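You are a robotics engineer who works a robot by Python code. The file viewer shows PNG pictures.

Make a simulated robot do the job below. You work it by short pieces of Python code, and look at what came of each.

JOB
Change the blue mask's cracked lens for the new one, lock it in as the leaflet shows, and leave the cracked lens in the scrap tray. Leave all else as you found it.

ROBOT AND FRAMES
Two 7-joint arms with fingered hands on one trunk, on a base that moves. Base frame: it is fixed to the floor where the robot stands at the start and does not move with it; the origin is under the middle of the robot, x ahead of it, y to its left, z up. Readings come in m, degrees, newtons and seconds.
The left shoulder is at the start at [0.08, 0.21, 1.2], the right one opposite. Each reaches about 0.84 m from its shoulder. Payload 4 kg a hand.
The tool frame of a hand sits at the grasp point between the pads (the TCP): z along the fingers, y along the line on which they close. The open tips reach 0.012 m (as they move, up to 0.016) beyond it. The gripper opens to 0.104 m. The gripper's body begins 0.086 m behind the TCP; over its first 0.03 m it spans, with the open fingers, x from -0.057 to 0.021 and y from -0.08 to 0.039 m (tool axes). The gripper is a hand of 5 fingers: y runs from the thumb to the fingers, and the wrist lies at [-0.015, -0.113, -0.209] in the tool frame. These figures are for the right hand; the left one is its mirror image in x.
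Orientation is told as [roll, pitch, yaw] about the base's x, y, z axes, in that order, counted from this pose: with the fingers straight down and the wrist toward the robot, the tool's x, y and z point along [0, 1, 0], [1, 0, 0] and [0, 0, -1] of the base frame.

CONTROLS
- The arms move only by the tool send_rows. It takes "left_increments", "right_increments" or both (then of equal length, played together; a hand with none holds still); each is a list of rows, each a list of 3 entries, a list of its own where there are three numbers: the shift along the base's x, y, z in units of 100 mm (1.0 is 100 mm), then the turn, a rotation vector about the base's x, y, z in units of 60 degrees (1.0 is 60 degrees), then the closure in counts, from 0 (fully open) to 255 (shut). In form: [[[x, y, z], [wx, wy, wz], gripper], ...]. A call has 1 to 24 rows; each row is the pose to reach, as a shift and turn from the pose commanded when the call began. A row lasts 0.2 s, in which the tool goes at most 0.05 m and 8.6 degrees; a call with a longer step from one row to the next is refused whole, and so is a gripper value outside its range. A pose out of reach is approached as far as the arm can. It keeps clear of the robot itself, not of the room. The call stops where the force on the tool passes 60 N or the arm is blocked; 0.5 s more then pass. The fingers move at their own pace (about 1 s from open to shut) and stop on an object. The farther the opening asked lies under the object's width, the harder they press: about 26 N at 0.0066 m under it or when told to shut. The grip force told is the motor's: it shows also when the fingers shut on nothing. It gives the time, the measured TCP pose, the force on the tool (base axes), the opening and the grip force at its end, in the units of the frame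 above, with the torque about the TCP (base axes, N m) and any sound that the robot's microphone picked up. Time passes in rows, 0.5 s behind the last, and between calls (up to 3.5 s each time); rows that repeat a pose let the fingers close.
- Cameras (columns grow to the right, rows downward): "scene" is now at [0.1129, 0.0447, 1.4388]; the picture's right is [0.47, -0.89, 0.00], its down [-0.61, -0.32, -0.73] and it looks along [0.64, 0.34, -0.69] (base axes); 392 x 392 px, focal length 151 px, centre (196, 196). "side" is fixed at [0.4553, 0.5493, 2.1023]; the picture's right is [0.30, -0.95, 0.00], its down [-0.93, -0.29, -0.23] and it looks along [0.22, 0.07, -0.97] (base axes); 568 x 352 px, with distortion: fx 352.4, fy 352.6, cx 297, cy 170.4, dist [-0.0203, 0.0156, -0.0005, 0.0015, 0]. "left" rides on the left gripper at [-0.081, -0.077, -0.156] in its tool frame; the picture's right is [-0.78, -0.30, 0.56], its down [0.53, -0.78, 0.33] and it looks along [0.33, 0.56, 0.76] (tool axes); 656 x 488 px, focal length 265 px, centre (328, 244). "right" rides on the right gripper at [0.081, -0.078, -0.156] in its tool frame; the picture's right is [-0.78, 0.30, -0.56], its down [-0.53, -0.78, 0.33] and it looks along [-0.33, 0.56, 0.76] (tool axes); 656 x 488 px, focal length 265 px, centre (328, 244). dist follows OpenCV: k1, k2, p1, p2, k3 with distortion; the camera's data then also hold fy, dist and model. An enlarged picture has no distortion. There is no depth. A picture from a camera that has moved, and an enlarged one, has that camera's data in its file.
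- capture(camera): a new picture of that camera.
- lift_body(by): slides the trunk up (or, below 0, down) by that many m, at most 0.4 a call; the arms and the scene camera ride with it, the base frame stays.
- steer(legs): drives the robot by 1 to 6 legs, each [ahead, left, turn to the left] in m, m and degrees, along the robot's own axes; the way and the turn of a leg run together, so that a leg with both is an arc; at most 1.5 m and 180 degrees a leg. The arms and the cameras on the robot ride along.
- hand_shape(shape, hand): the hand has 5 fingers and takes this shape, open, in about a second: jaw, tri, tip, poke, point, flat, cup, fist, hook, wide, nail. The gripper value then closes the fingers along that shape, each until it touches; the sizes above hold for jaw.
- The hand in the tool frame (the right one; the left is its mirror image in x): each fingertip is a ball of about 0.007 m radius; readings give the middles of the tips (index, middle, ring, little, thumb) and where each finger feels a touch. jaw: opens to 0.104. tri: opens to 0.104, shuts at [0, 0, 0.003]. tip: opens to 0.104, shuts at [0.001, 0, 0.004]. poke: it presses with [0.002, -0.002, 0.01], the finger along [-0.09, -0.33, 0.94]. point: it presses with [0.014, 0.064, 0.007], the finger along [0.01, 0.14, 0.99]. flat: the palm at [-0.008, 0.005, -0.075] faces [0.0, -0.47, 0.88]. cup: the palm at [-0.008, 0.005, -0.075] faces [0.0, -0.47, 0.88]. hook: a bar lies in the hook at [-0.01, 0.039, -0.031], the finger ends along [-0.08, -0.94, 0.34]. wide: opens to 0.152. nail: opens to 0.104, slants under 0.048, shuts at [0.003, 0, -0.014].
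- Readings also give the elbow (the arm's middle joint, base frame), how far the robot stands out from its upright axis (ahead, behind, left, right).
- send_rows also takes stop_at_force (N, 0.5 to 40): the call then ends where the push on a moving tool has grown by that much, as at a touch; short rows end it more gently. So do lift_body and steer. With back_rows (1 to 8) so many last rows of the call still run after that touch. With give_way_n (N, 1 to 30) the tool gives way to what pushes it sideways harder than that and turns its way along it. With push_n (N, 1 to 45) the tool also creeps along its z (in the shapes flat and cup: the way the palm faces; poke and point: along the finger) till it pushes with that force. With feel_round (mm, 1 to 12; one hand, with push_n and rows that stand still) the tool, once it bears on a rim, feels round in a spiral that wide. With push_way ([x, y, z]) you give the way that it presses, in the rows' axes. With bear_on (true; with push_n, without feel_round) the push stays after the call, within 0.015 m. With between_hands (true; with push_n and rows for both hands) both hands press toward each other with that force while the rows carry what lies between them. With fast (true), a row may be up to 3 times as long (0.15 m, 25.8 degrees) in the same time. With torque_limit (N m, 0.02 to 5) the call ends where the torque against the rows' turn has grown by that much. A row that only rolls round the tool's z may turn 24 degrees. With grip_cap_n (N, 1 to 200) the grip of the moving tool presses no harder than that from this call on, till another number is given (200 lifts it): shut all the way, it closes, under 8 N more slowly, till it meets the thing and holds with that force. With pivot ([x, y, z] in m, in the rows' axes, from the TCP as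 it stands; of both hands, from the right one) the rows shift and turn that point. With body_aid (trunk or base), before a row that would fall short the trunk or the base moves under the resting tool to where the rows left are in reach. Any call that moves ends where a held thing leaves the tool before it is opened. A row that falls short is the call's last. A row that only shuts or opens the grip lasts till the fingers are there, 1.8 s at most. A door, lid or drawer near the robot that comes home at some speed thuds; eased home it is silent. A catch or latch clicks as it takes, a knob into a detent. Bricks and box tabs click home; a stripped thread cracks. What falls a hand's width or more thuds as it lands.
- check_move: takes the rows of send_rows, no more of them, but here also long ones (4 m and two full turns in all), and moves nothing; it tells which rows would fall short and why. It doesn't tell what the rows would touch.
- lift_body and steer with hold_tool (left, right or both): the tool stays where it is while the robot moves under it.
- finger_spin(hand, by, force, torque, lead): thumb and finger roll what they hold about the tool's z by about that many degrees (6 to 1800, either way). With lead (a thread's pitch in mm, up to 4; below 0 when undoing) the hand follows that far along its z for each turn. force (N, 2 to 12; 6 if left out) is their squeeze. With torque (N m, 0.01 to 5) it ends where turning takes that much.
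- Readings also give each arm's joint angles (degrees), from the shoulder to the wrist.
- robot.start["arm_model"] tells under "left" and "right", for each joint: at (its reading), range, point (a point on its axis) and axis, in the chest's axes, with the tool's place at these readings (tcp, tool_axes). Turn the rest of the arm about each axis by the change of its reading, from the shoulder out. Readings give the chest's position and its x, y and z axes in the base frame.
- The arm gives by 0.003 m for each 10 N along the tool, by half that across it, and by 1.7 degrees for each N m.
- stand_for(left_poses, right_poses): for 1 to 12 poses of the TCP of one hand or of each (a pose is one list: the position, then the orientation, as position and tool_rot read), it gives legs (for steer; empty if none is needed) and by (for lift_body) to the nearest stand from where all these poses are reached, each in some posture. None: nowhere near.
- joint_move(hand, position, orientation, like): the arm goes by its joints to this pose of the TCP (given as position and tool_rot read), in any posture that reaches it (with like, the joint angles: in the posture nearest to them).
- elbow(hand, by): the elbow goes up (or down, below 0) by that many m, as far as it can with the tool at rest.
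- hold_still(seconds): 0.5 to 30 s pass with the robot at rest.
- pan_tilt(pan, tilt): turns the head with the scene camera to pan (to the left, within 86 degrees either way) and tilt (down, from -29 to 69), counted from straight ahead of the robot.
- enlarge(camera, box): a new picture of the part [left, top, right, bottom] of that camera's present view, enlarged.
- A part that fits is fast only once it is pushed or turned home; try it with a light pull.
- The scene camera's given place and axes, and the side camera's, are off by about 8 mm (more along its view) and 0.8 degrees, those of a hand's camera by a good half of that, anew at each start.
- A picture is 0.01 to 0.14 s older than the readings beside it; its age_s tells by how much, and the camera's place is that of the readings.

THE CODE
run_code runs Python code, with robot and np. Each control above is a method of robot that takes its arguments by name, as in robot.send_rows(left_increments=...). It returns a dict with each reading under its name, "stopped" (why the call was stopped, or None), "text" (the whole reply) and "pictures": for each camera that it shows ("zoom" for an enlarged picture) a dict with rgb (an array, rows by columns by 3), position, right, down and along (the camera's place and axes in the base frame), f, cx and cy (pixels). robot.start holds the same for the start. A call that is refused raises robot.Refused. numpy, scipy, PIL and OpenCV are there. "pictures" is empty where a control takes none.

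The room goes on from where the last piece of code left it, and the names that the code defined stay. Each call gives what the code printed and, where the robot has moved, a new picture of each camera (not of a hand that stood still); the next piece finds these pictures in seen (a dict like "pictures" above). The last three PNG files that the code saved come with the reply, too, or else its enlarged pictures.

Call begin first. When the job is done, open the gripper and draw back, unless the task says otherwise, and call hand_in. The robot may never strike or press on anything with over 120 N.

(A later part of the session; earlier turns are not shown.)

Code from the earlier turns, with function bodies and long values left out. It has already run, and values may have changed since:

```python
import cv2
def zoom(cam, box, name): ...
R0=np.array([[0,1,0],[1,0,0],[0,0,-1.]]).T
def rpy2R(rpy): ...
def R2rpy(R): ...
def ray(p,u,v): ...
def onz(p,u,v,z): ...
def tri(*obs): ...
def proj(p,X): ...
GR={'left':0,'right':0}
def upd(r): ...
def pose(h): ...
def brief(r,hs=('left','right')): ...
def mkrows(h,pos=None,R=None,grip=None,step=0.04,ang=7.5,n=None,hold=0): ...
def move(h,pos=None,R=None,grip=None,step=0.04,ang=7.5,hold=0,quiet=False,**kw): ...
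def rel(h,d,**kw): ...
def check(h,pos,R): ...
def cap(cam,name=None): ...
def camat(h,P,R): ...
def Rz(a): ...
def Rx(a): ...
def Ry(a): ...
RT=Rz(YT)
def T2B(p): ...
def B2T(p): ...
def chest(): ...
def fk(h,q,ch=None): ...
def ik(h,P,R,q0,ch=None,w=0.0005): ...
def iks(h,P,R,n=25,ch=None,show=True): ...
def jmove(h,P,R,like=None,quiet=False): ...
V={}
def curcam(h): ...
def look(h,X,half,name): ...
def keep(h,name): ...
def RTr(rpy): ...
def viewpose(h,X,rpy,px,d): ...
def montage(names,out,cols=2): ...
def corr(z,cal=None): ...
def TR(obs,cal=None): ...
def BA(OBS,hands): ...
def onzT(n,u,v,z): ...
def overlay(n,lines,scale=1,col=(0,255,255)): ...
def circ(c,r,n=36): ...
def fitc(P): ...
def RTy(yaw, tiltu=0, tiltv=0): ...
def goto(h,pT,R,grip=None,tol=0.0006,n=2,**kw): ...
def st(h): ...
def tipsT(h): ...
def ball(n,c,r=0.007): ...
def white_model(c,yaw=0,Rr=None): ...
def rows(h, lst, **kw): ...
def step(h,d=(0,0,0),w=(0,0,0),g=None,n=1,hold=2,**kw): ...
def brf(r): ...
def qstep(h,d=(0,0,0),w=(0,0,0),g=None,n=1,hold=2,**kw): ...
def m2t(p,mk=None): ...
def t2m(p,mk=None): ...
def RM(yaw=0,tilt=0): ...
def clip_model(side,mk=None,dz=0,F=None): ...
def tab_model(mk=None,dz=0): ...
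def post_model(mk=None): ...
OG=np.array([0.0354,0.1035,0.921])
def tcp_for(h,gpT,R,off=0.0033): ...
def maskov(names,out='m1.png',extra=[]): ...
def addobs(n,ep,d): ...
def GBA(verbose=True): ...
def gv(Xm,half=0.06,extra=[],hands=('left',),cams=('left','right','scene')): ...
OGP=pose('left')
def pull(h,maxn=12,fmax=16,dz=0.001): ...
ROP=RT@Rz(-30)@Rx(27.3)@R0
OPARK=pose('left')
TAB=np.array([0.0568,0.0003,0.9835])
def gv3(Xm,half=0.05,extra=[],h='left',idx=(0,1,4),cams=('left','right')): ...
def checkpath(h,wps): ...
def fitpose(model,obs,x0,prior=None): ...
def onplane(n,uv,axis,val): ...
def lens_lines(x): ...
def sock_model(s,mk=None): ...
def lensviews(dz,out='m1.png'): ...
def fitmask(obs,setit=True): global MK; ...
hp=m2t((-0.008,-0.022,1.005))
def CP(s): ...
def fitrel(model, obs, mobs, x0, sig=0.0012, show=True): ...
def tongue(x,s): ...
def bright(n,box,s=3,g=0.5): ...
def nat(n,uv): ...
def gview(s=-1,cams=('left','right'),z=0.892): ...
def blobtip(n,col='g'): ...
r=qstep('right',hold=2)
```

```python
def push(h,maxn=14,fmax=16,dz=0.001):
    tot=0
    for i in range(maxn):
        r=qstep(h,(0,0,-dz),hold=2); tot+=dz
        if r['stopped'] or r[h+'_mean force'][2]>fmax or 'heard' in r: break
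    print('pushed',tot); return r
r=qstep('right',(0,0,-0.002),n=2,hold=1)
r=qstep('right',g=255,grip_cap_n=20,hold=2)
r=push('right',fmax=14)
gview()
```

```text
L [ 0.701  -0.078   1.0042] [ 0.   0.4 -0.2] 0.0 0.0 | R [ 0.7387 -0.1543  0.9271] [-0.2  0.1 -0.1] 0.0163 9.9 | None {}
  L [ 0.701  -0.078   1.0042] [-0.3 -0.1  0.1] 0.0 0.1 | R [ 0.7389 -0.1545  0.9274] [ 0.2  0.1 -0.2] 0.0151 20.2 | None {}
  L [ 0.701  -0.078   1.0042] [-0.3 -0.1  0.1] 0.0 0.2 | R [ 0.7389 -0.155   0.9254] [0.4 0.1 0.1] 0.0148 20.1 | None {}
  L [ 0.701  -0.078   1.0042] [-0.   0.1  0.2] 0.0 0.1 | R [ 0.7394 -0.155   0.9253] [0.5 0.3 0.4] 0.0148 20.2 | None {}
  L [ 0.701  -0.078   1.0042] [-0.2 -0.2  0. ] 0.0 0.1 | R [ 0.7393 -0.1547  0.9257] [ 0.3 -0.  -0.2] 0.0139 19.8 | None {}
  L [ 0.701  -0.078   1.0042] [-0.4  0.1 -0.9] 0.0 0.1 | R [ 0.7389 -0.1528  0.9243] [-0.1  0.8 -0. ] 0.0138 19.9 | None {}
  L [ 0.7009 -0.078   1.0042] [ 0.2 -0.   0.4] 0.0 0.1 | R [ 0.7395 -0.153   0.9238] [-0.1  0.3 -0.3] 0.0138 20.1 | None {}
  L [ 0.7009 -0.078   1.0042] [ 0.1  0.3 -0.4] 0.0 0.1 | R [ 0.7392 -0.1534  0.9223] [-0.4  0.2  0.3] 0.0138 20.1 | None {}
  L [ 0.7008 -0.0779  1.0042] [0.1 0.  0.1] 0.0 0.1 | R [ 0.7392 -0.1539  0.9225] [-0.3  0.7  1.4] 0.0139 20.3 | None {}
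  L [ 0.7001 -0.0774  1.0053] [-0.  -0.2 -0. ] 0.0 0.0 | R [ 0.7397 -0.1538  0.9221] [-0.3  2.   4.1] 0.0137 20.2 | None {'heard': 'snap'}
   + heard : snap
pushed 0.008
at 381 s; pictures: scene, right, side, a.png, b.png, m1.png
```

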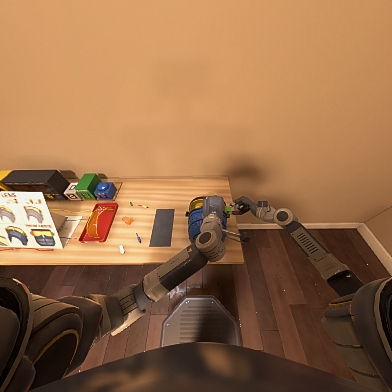

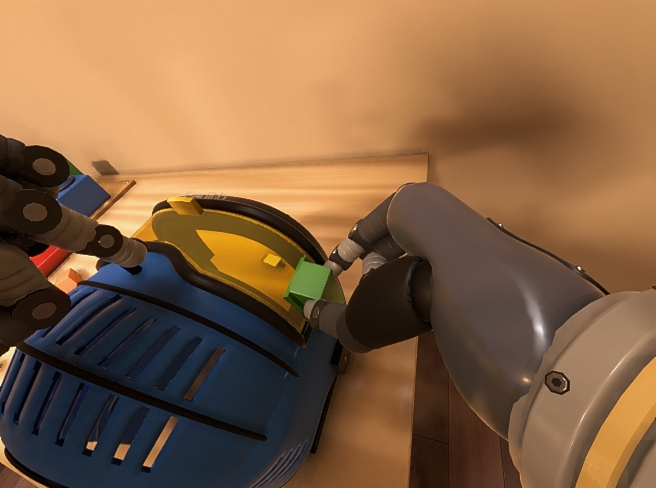

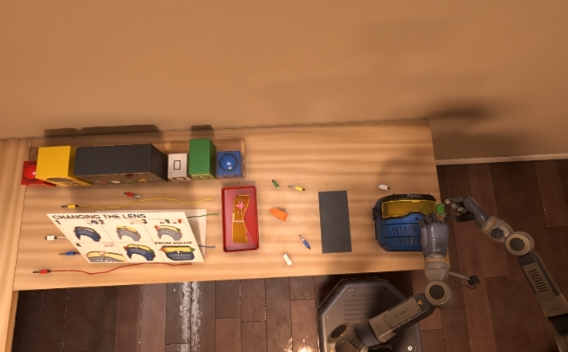

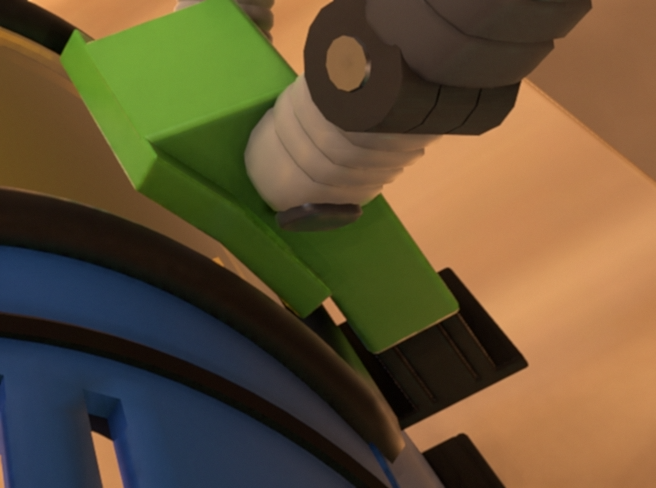

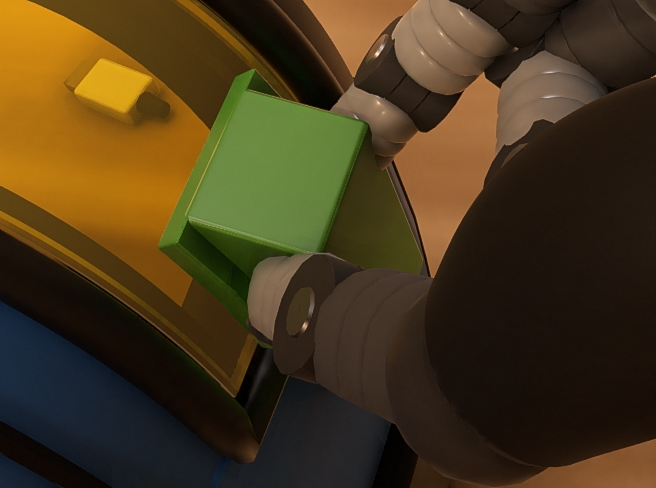

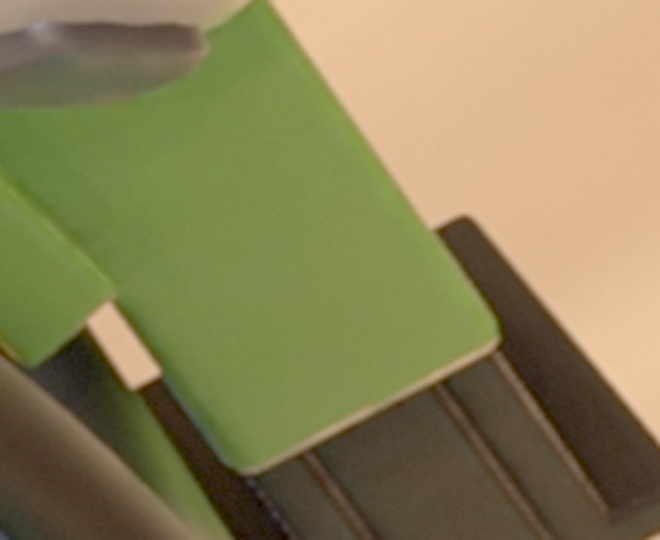

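```python
tot=0
for i in range(5):
    r=qstep('right',(0,0,0.001),hold=3); tot+=0.001
    if r['right_mean force'][2]<-1.6 or 'heard' in r: break
look('left',T2B(m2t((0.035,-0.104,0.892))),0.035,'e')
r=qstep('right',(0,0,-(tot-0.0015)),hold=2)
r=rows('right',[((0,0,0),(0,0,0),g) for g in (215,205,195,180,165,150,140,140)])
r=qstep('right',-B2T(pose('right')[1][:,2])*0.06,n=5,hold=1)
look('left',T2B(m2t((0.035,-0.104,0.905))),0.05,'a'); look('right',T2B(m2t((0.035,-0.104,0.91))),0.055,'b')
montage(['e','a',overlay('b',clip_model(-1))],'m1.png')
```

```text
L [ 0.7001 -0.0775  1.0053] [-0.   0.3  0.4] 0.0 0.0 | R [ 0.7397 -0.1538  0.9222] [-0.1  1.7  3.3] 0.0137 19.6 | None {}
  L [ 0.7001 -0.0775  1.0053] [ 0.1 -0.1  0. ] 0.0 0.1 | R [ 0.7394 -0.154   0.9221] [-0.   1.7  1. ] 0.014 19.8 | None {}
  L [ 0.7002 -0.0776  1.0053] [-0.1  0.  -0.1] 0.0 0.0 | R [ 0.7396 -0.1542  0.9222] [-0.9  1.6 -0.5] 0.014 19.7 | None {}
  L [ 0.7003 -0.0778  1.0053] [-0.  -0.  -0.2] 0.0 0.1 | R [ 0.7396 -0.1543  0.9239] [ 0.1  1.  -3. ] 0.0139 19.9 | None {}
  L [ 0.7003 -0.0779  1.0051] [ 0.3  0.2 -0.2] 0.0 0.0 | R [ 0.7403 -0.1529  0.9213] [ 0.4 -1.3  0.2] 0.0139 19.5 | None {}
right T [ 0.7398 -0.1521  0.9218] rpyT [50.2 -1.3 -2.6] F [ 0.4 -0.4  0.3] Tq [-0.01 -0.01  0.03] open 0.0454 gf 0.0 stop None q [75.6, 41.7, -96.5, 84.5, 88.0, -32.9, 7.1]
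  L [ 0.7002 -0.0779  1.0052] [-0.2 -0.2 -0.8] 0.0 0.0 | R [ 0.7366 -0.2002  0.9608] [-0.   0.4  0.6] 0.0455 0.0 | None {}
at 390 s; pictures: scene, right, side, a.png, b.png, m1.png
```

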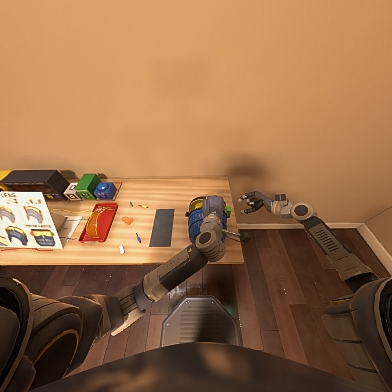

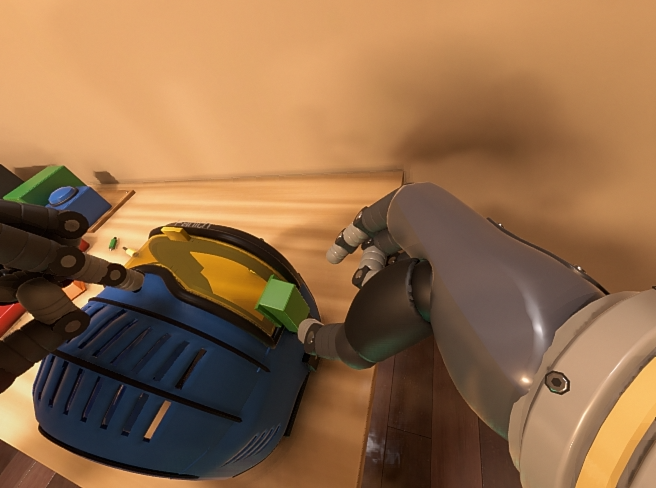

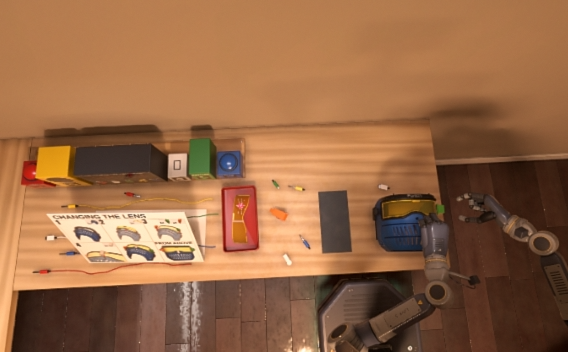

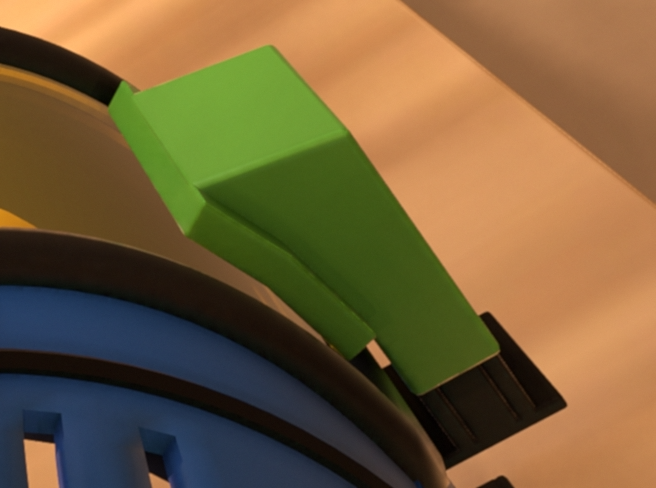

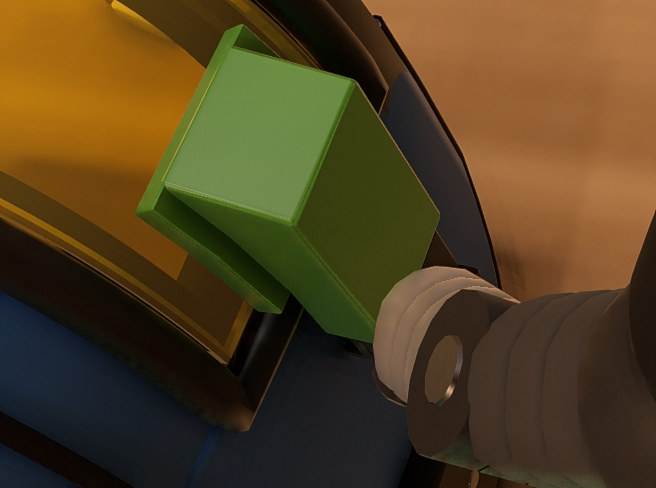

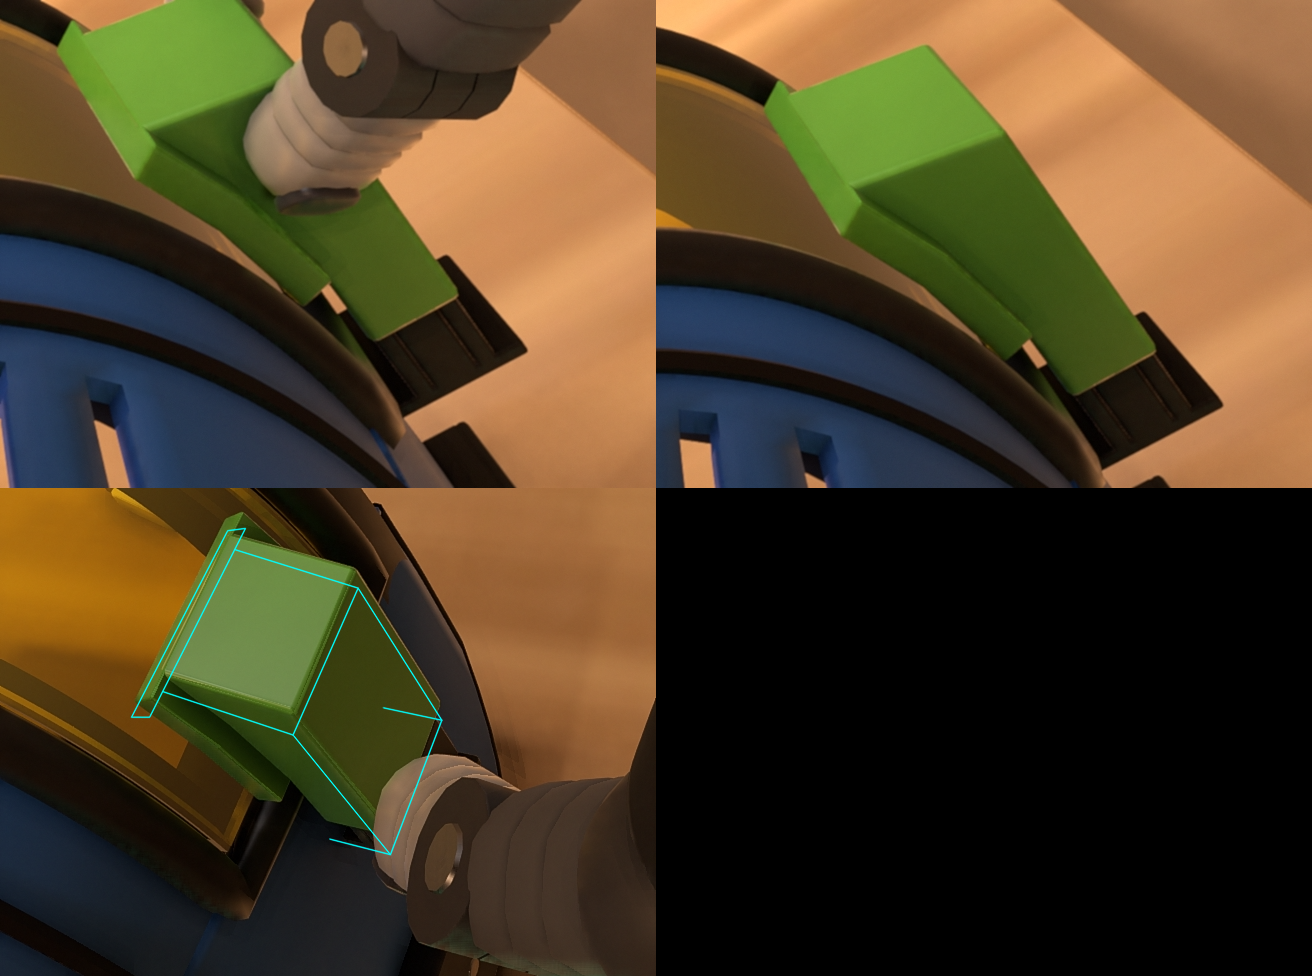

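```python
r=goto('left',hp+[-0.02,0.05,0.05],RTr((0,-30,-8)),n=0)
r=goto('left',(0.70,0.28,1.06),RTy(-20),n=0)
r=upd(robot.hand_shape(shape='tip',hand='left')); GR['left']=0
r=jmove('left',T2B((0.74,0.36,1.02)),RT@Rz(-20)@Rx(5)@R0,like=[74,65,-83,83,69,-56,-16])
OPT=np.array([0.7591,0.3909,0.8003])
r=goto('left',OPT-B2T(ROP[:,2])*0.06,ROP,n=0,grip=150)
look('left',OPARK[0],0.06,'a')
montage(['opark2','a'],'m1.png')
```

```text
left T [ 0.6778 -0.015   1.0547] rpyT [ -0.3 -30.5  -7.9] F [-0.6 -0.7  0.1] Tq [ 0.    0.   -0.02] open 0.0 gf 0.1 stop None q [-6.0, 9.1, -42.4, 117.0, -35.7, -69.8, 38.3]
left T [0.7029 0.2781 1.0594] rpyT [  0.1   0.3 -19.9] F [-0.5 -0.   0.8] Tq [-0.01  0.    0.02] open 0.0 gf 0.1 stop None q [33.6, 32.9, -14.6, 107.1, 31.2, -105.3, -21.6]
stopped: None | t 397.9
  left pos [0.5617, 0.6025, 1.0203] rot [5.0, -0.1, 1.0] F [-0.2, 0.6, 0.4] T [-0.02, 0.03, 0.0] open 0.1001 gf 0.1
[75.4, 65.2, -79.3, 92.7, 65.8, -63.3, -9.2] [0.3467 0.4765 1.1637]
left T [0.7463 0.3654 0.8518] rpyT [ 27.2   0.3 -29.9] F [ 0.   0.  -0.1] Tq [0.01 0.01 0.03] open 0.0433 gf 0.0 stop None q [79.5, 46.0, -99.0, 83.8, 30.0, -36.6, -17.6]
at 400 s; pictures: scene, left, side, a.png, m1.png
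```

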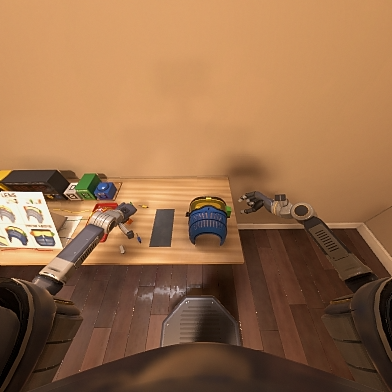

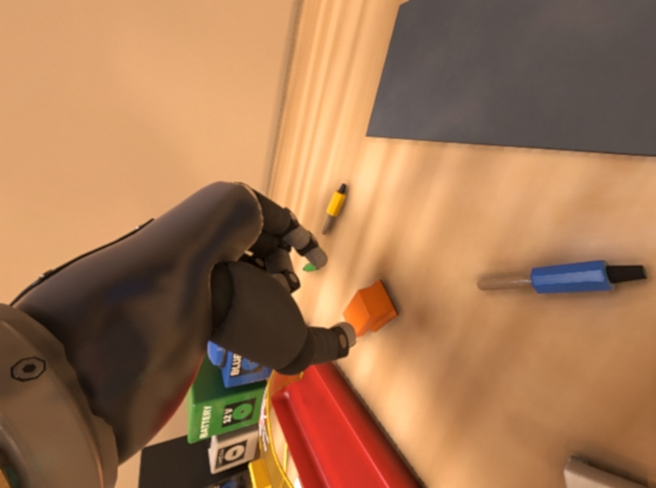

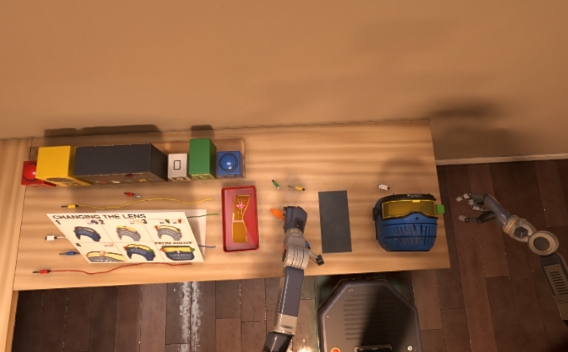

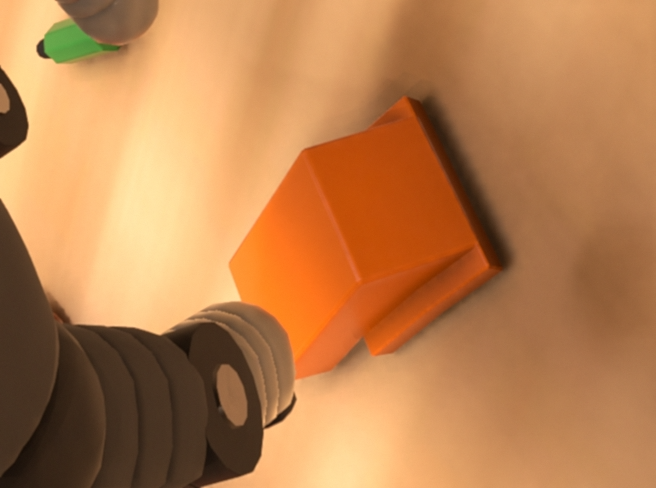

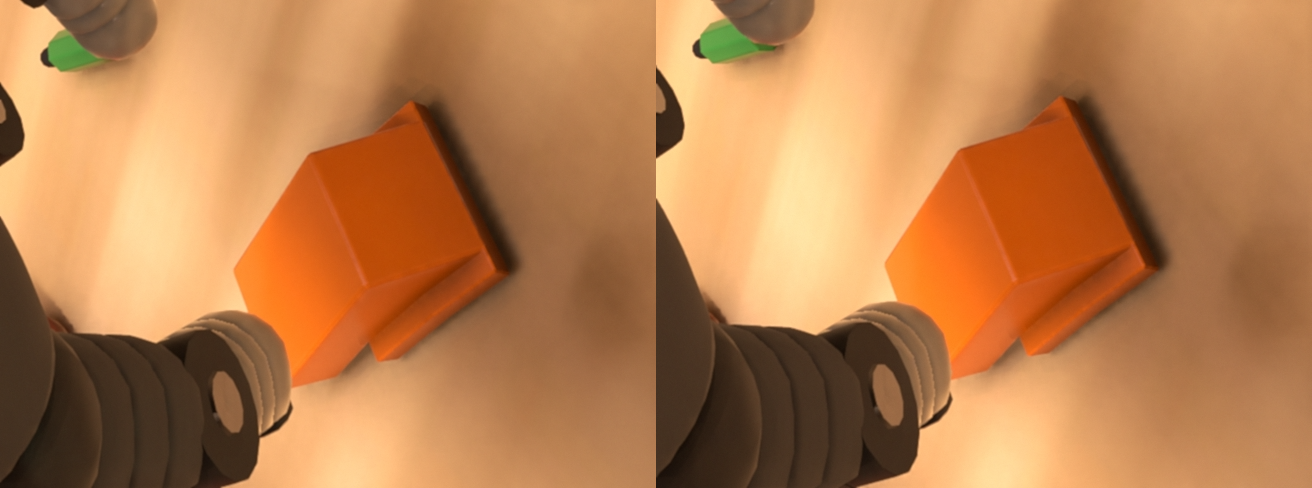

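```python
r=qstep('left',B2T(ROP[:,2])*0.045+np.array([0.0002,0.0016,0.0003]),n=5,hold=1)
r=qstep('left',B2T(ROP[:,2])*0.014+0.0015*np.array([0.488,0.845,-0.22]),n=5,hold=2,stop_at_force=2.5)
look('left',OPARK[0],0.06,'a')
montage(['opark1','a'],'m1.png')
print(V['opark1']['cx'],V['opark1']['cy'],V['a']['cx'],V['a']['cy'],V['a']['f'],V['opark1']['f'])
```

```text
L [0.756  0.3845 0.8138] [0.5 0.1 0.1] 0.0433 0.1 | R [ 0.7369 -0.1985  0.9608] [0.7 0.5 0.4] 0.0455 0.1 | None {}
  L [0.7587 0.3912 0.8013] [0.1 0.1 0. ] 0.0433 0.1 | R [ 0.7368 -0.1985  0.9609] [ 0.1 -0.  -0.5] 0.0455 0.1 | None {}
341.6 48.0 330.0 50.8 1035.3 1029.4
at 403 s; pictures: scene, left, side, a.png, m1.png
```

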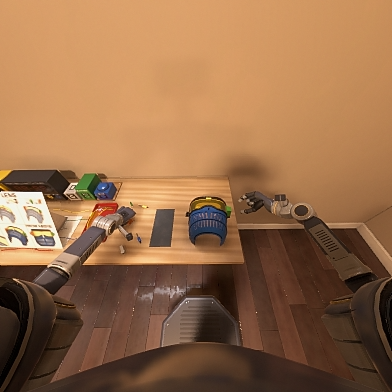

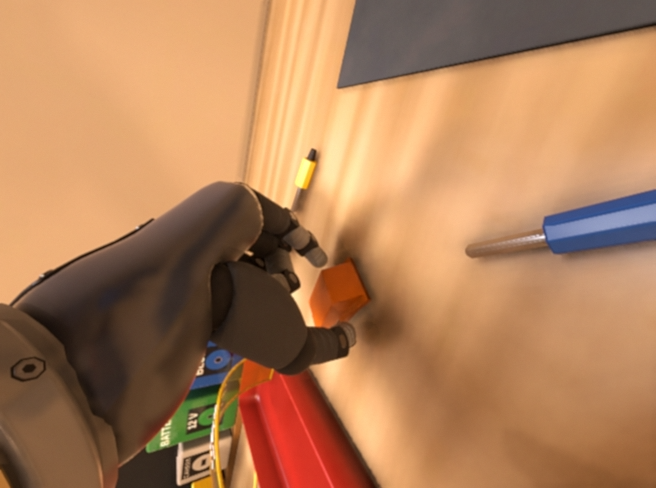

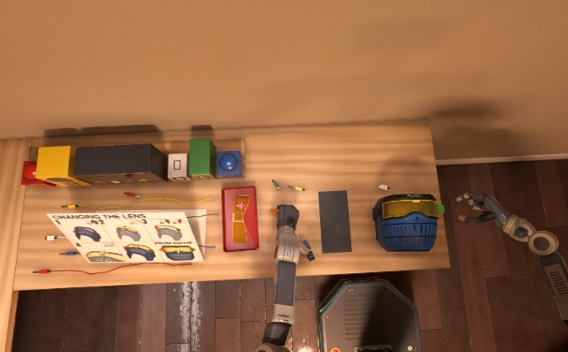

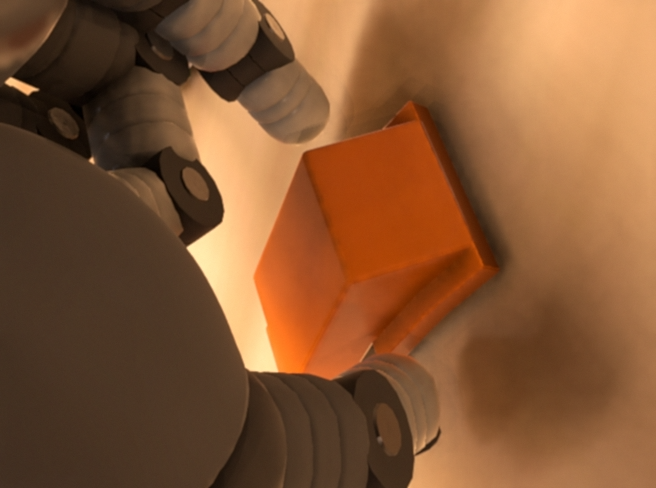

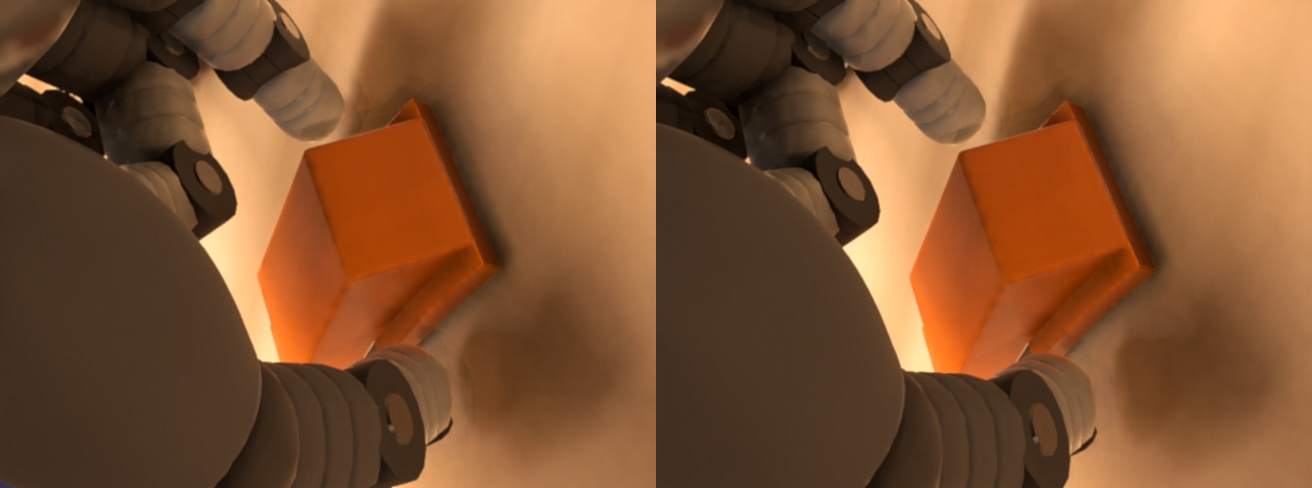

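```python
r=qstep('left',(0,0,-0.001),hold=2)
r=qstep('left',g=255,grip_cap_n=5,hold=3); print(r.get('left_touch'))
r=qstep('left',g=255,grip_cap_n=12,hold=3); print(r.get('left_touch'),r['left_fingertips'])
look('left',pose('left')[0],0.06,'b')
r=qstep('left',(0,0,0.03),n=6,hold=2); print(r.get('left_touch'))
look('left',pose('left')[0],0.06,'c')
montage(['opark0','b','c'],'m1.png')
```

```text
L [0.7592 0.3921 0.8002] [-0.   0.1  0. ] 0.0433 0.0 | R [ 0.7368 -0.1985  0.9608] [-0.1 -0.1 -0.1] 0.0455 0.1 | None {}
  L [0.7592 0.3921 0.8003] [-0.  -0.   0.1] 0.0229 5.3 | R [ 0.7369 -0.1986  0.9608] [0.1 0.  0. ] 0.0455 0.0 | None {}
[[0.0004, 0.0148, 0.004], None, None, None, [0.0001, -0.0107, 0.003]]
  L [0.7593 0.3922 0.8002] [ 0.2  0.  -0.1] 0.0211 11.9 | R [ 0.7369 -0.1986  0.9608] [-0.1 -0.3  0. ] 0.0455 0.0 | None {}
[[0.0004, 0.0148, 0.0042], None, None, None, [0.0007, -0.0107, 0.0027]] [[-0.0001, 0.0192, 0.0035], [0.0087, -0.0017, -0.0592], [0.025, -0.0048, -0.0646], [0.0372, -0.0053, -0.0701], [-0.0002, -0.0174, 0.0023]]
  L [0.7588 0.391  0.8312] [ 0.3 -0.1  0. ] 0.0211 11.7 | R [ 0.7368 -0.1985  0.9609] [ 0.1 -0.4  0.1] 0.0455 0.1 | None {}
[[0.0001, 0.015, 0.004], None, None, None, [-0.0002, -0.0118, 0.0025]]
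at 409 s; pictures: scene, left, side, b.png, c.png, m1.png
```

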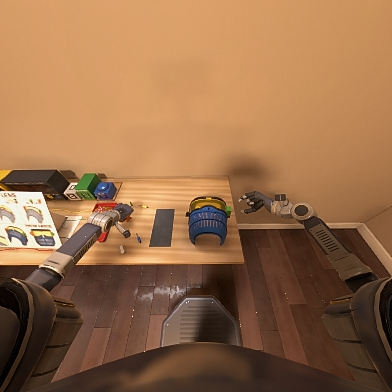

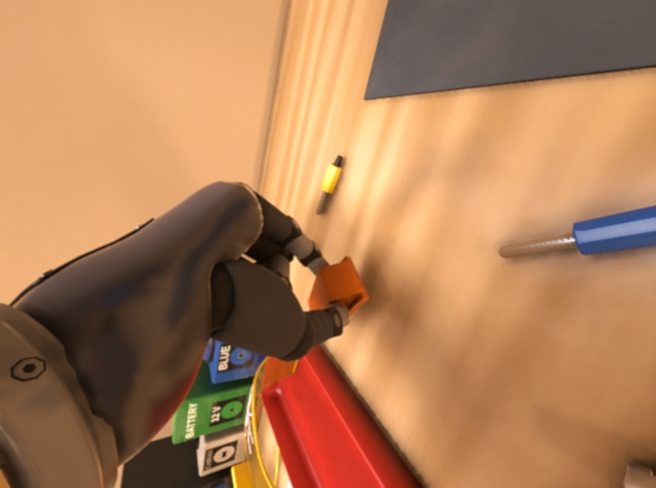

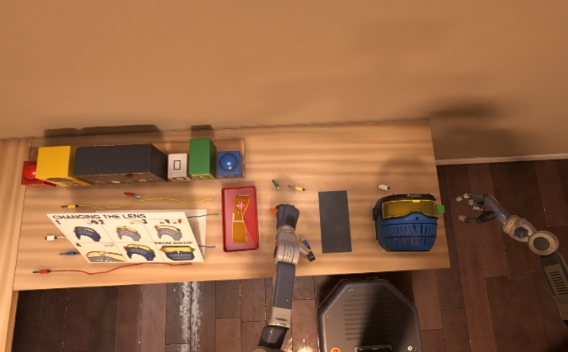

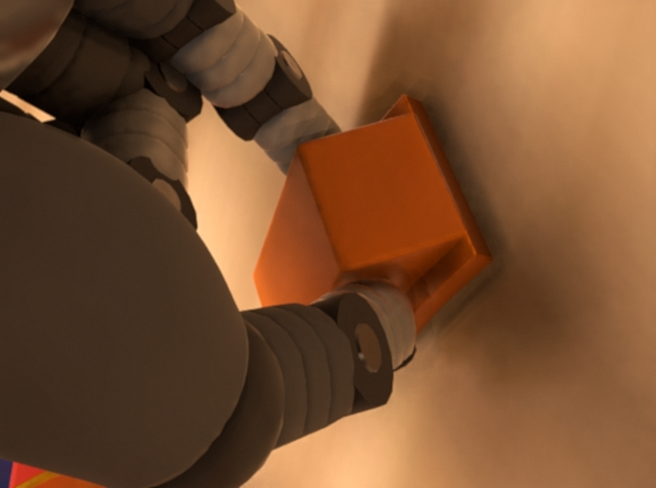

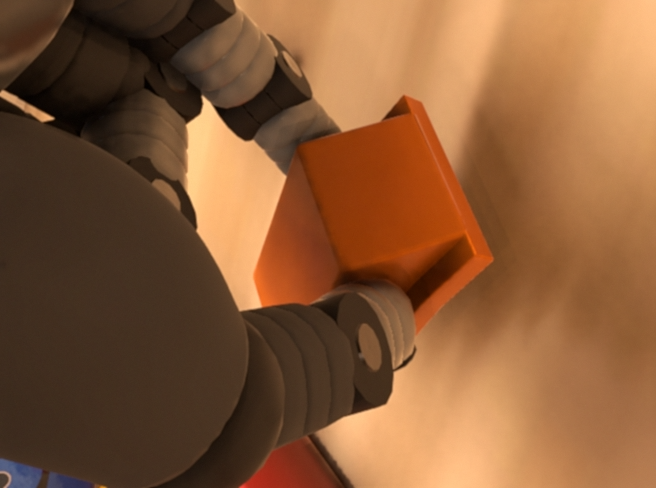

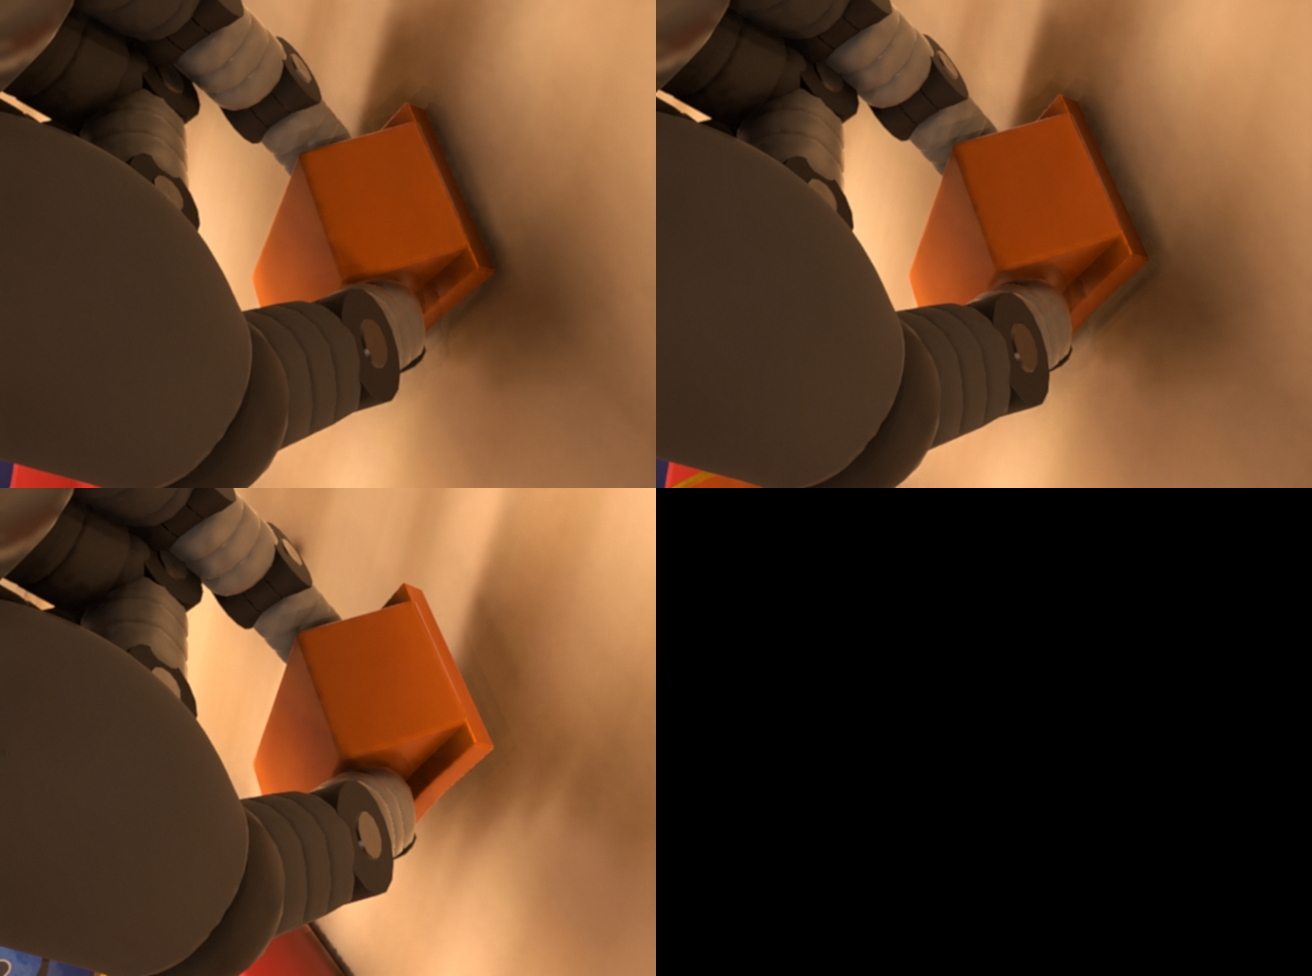

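```python
r=goto('left',(0.76,0.38,0.96),RT@Rz(-20)@Rx(5)@R0,n=0,step=0.03,ang=5)
r=goto('left',(0.75,0.22,1.01),RM(0,-35),n=0,step=0.03,ang=5)
r=goto('right',(0.68,-0.23,1.05),RTr((0,-20,5)),n=0)
r=upd(robot.hand_shape(shape='poke',hand='right')); GR['right']=0
hp=m2t((-0.008,0.034,1.01))
r=goto('right',hp+[-0.015,-0.03,0.03],RTr((0,-35,5)),n=0)
r=goto('right',hp,RTr((0,-35,5)),n=0,step=0.01,stop_at_force=3)
RO=RM(0,-50); pO=tcp_for('left',m2t(OG),RO); print(pO,B2T(OGP[0]))
r=goto('left',pO+[0,0.03,0.05],RO,n=0,step=0.02,ang=5)
r=goto('left',pO+[0,0.0,0.027],RO,n=0,step=0.008,stop_at_force=2.5)
look('right',T2B(m2t((0.035,0.104,0.905))),0.055,'oi_r'); look('left',T2B(m2t((0.035,0.104,0.925))),0.055,'oi_l')
montage([overlay('oi_r',sock_model(1)+clip_model(1,dz=0.027)),overlay('oi_l',clip_model(1,dz=0.027)+lens_lines(np.r_[TAB,0,0,0]))],'m1.png')
```

```text
left T [0.7614 0.3804 0.96  ] rpyT [  4.7  -0.1 -20.3] F [ 0.1  0.4 -0.4] Tq [0.02 0.02 0.  ] open 0.0208 gf 11.8 stop None q [73.2, 64.0, -85.8, 81.7, 68.6, -52.8, -16.2]
   + left_touch : [[-0.0007, 0.0149, 0.0035], None, None, None, [-0.0007, -0.011, 0.0028]]
left T [0.7508 0.2205 1.0086] rpyT [-34.9   0.3  -3.3] F [ 0.3 -0.2  0.3] Tq [0.01 0.02 0.  ] open 0.0208 gf 12.2 stop None q [70.5, 54.8, -80.1, 90.4, 78.7, -55.1, 16.6]
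   + left_touch : [[-0.0002, 0.0148, 0.0036], None, None, None, [-0.0005, -0.0104, 0.0029]]
right T [ 0.6802 -0.2318  1.0485] rpyT [ -0.2 -20.    4.7] F [ 1.  -0.3  0.2] Tq [-0.03 -0.02  0.  ] open 0.0455 gf 0.0 stop None q [87.5, 54.9, -100.4, 128.1, 21.1, -57.4, 41.2]
   + left_touch : [[-0.0001, 0.0146, 0.0044], None, None, None, [0.0003, -0.0117, 0.0021]]
right T [ 0.6863 -0.0391  1.039 ] rpyT [ -0.2 -35.    5.2] F [-0.1  0.1  0.1] Tq [0.   0.   0.01] open 0.0 gf 0.0 stop None q [55.5, 20.3, -106.1, 119.7, -36.7, -67.3, 55.1]
   + left_touch : [[-0.0005, 0.0143, 0.0038], None, None, None, [-0.0004, -0.0124, 0.0023]]
right T [ 0.7011 -0.0118  1.01  ] rpyT [ -0.2 -35.    5.2] F [0.4 0.2 0. ] Tq [ 0.02 -0.02 -0.02] open 0.0 gf 0.0 stop None q [46.2, 15.6, -97.8, 111.0, -41.5, -62.6, 57.5]
   + left_touch : [[-0.0014, 0.0136, 0.0043], None, None, None, [0.0, -0.0124, 0.0035]]
[0.7493 0.059  0.9231] [0.7503 0.0589 0.9241]
left T [0.7474 0.0887 0.9741] rpyT [-49.6   0.1  -3.5] F [0.7 0.3 0. ] Tq [ 0.02  0.02 -0.04] open 0.0217 gf 12.5 stop None q [61.7, 41.0, -83.7, 89.1, 74.4, -42.5, 22.6]
   + left_touch : [[-0.0006, 0.0142, 0.0044], None, None, None, [-0.0023, -0.0115, 0.0041]]
left T [0.7509 0.0574 0.9499] rpyT [-49.9  -0.2  -3.2] F [-0.4  0.3 -0.1] Tq [-0.02 -0.    0.  ] open 0.0213 gf 12.3 stop None q [57.4, 37.6, -84.1, 86.1, 70.5, -38.1, 23.5]
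   + left_touch : [[-0.0011, 0.0127, 0.0038], None, None, None, [-0.0006, -0.0113, 0.0028]]
at 425 s; pictures: scene, right, left, side, oi_r.png, oi_l.png, m1.png
```

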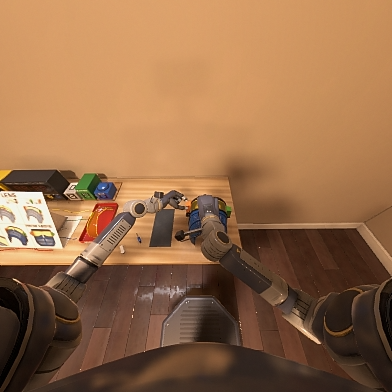

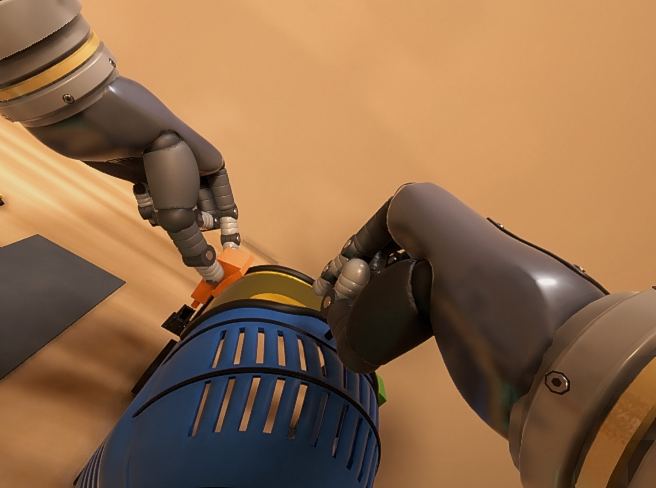

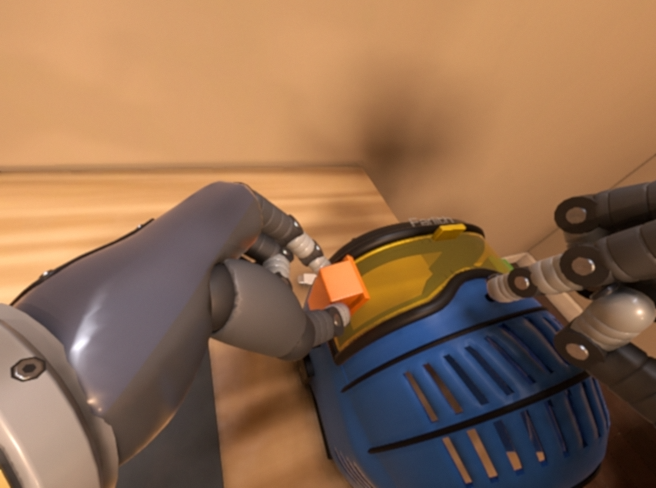

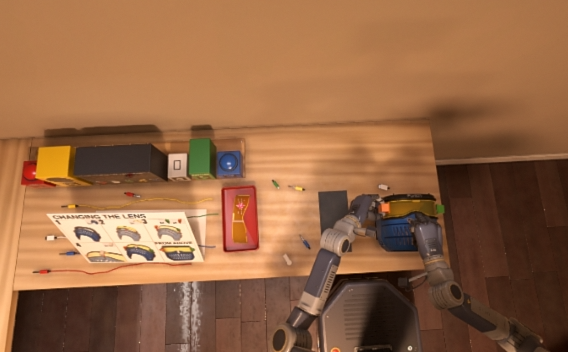

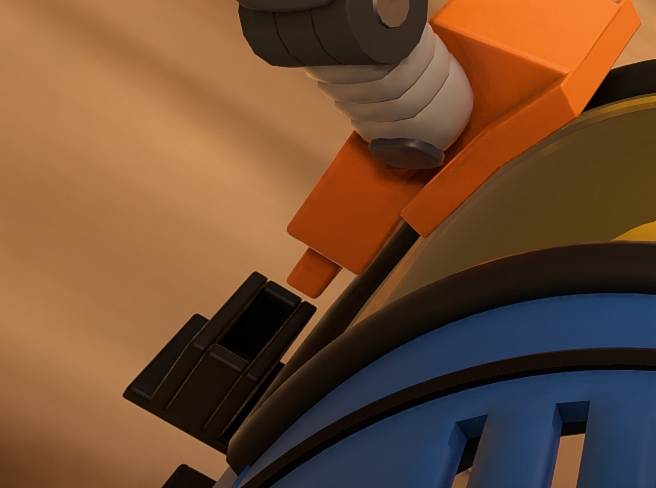

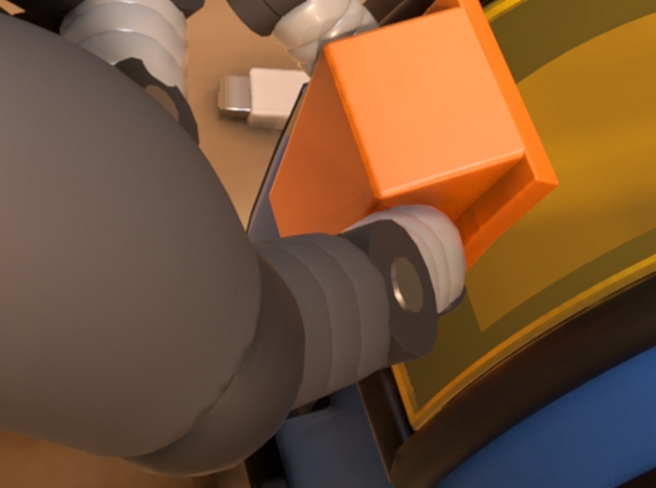

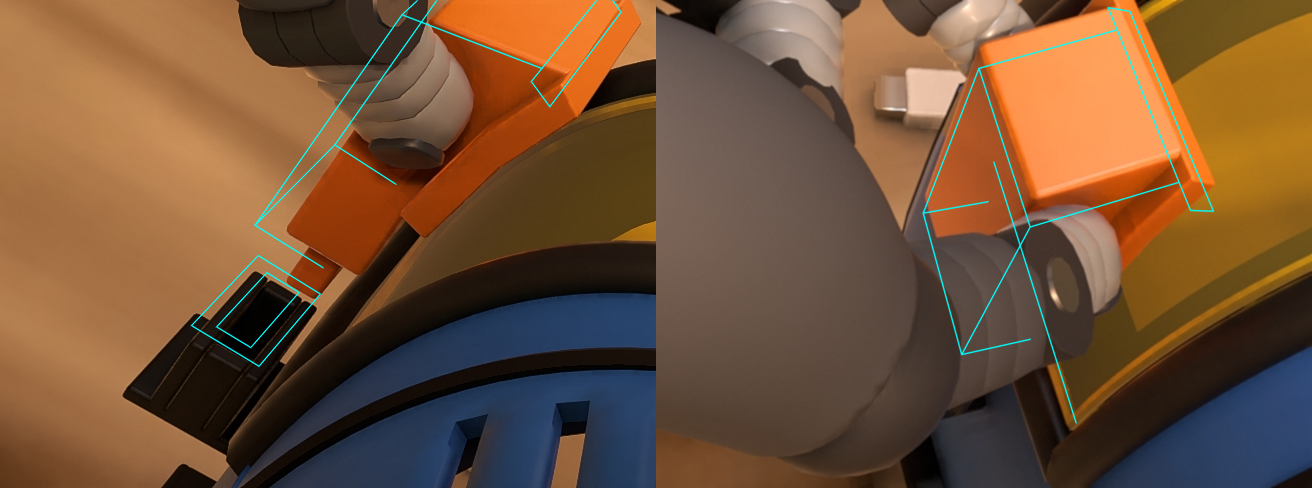

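```python
xs=fitrel(CP(1),{'os_r':dict(bon=(290,178),bin=(370,232),lbin=(441,184),lbon=(415,157)),'os_l':{'in':(572,112),'on':(396,158),'lon':(584,152),'lin':(612,148),'bof':(275,145)}},
  {'os_r':dict(Lof=(288,235),Lif=(355,277)),'os_l':dict(lensLn=(455,392))},OG+[0,0,0.025]); tongue(xs,1)
xi=fitrel(CP(1),{'oi_r':dict(bon=(286,231),bin=(358,277),lbin=(424,238),lbon=(401,214),lin=(578,116),lon=(562,86),lif=(641,24)),'oi_l':{'in':(524,152),'on':(378,200),'lon':(535,183),'lin':(559,183),'bof':(271,197),'of':(325,44),'if':(459,6)}},
  {'oi_r':dict(Lof=(256,271),Lif=(318,307),Lon=(192,340)),'oi_l':dict(lensLn=(416,432))},OG+[0,0,0.027]); tongue(xi,1)
```

```text
pos [0.0348 0.1026 0.9474] rot [ 0.05 -0.74 -1.54] res [0.2 0.1 0.4 0.5 0.2 0.4 0.2 0.3 0.6 0.1 0.2 0.2] shifts [array([1. , 1.1, 1.4]), array([-1.1, -1.5,  1.2])]
tongue tip off socket centre (mm) [ 0.  -0.9 15.1]
pos [0.0391 0.1007 0.9495] rot [-0.42  1.    0.48] res [0.3 0.2 0.4 0.4 0.3 0.5 0.4 0.3 0.2 0.2 0.2 0.3 0.4 0.2 0.1 0.2 0.3 0.1] shifts [array([0.6, 1.3, 2.2]), array([ 0.7, -1.8,  0.1])]
tongue tip off socket centre (mm) [ 2.9 -3.1 17.2]
at 425 s; pictures: none, as the robot has not moved
```

```python
r=qstep('left',(-0.0033,0.0028,0),w=(0.3,-0.8,-0.5),n=2,hold=1)
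r=qstep('left',(0,0,-0.0115),n=6,hold=2,stop_at_force=1.8)
gview(1,('right','left'))
```

```text
L [0.7482 0.0604 0.9516] [-0.4 -0.4 -0.6] 0.0213 12.2 | R [ 0.7012 -0.0123  1.0105] [-0.2 -0.  -0.2] 0.0 0.1 | None {}
  L [0.7483 0.0619 0.9394] [-0.  -0.2 -0.1] 0.0213 11.7 | R [ 0.7013 -0.0123  1.0105] [ 0.   0.2 -0.2] 0.0 0.1 | None {}
at 428 s; pictures: scene, left, side, a.png, b.png, m1.png
```

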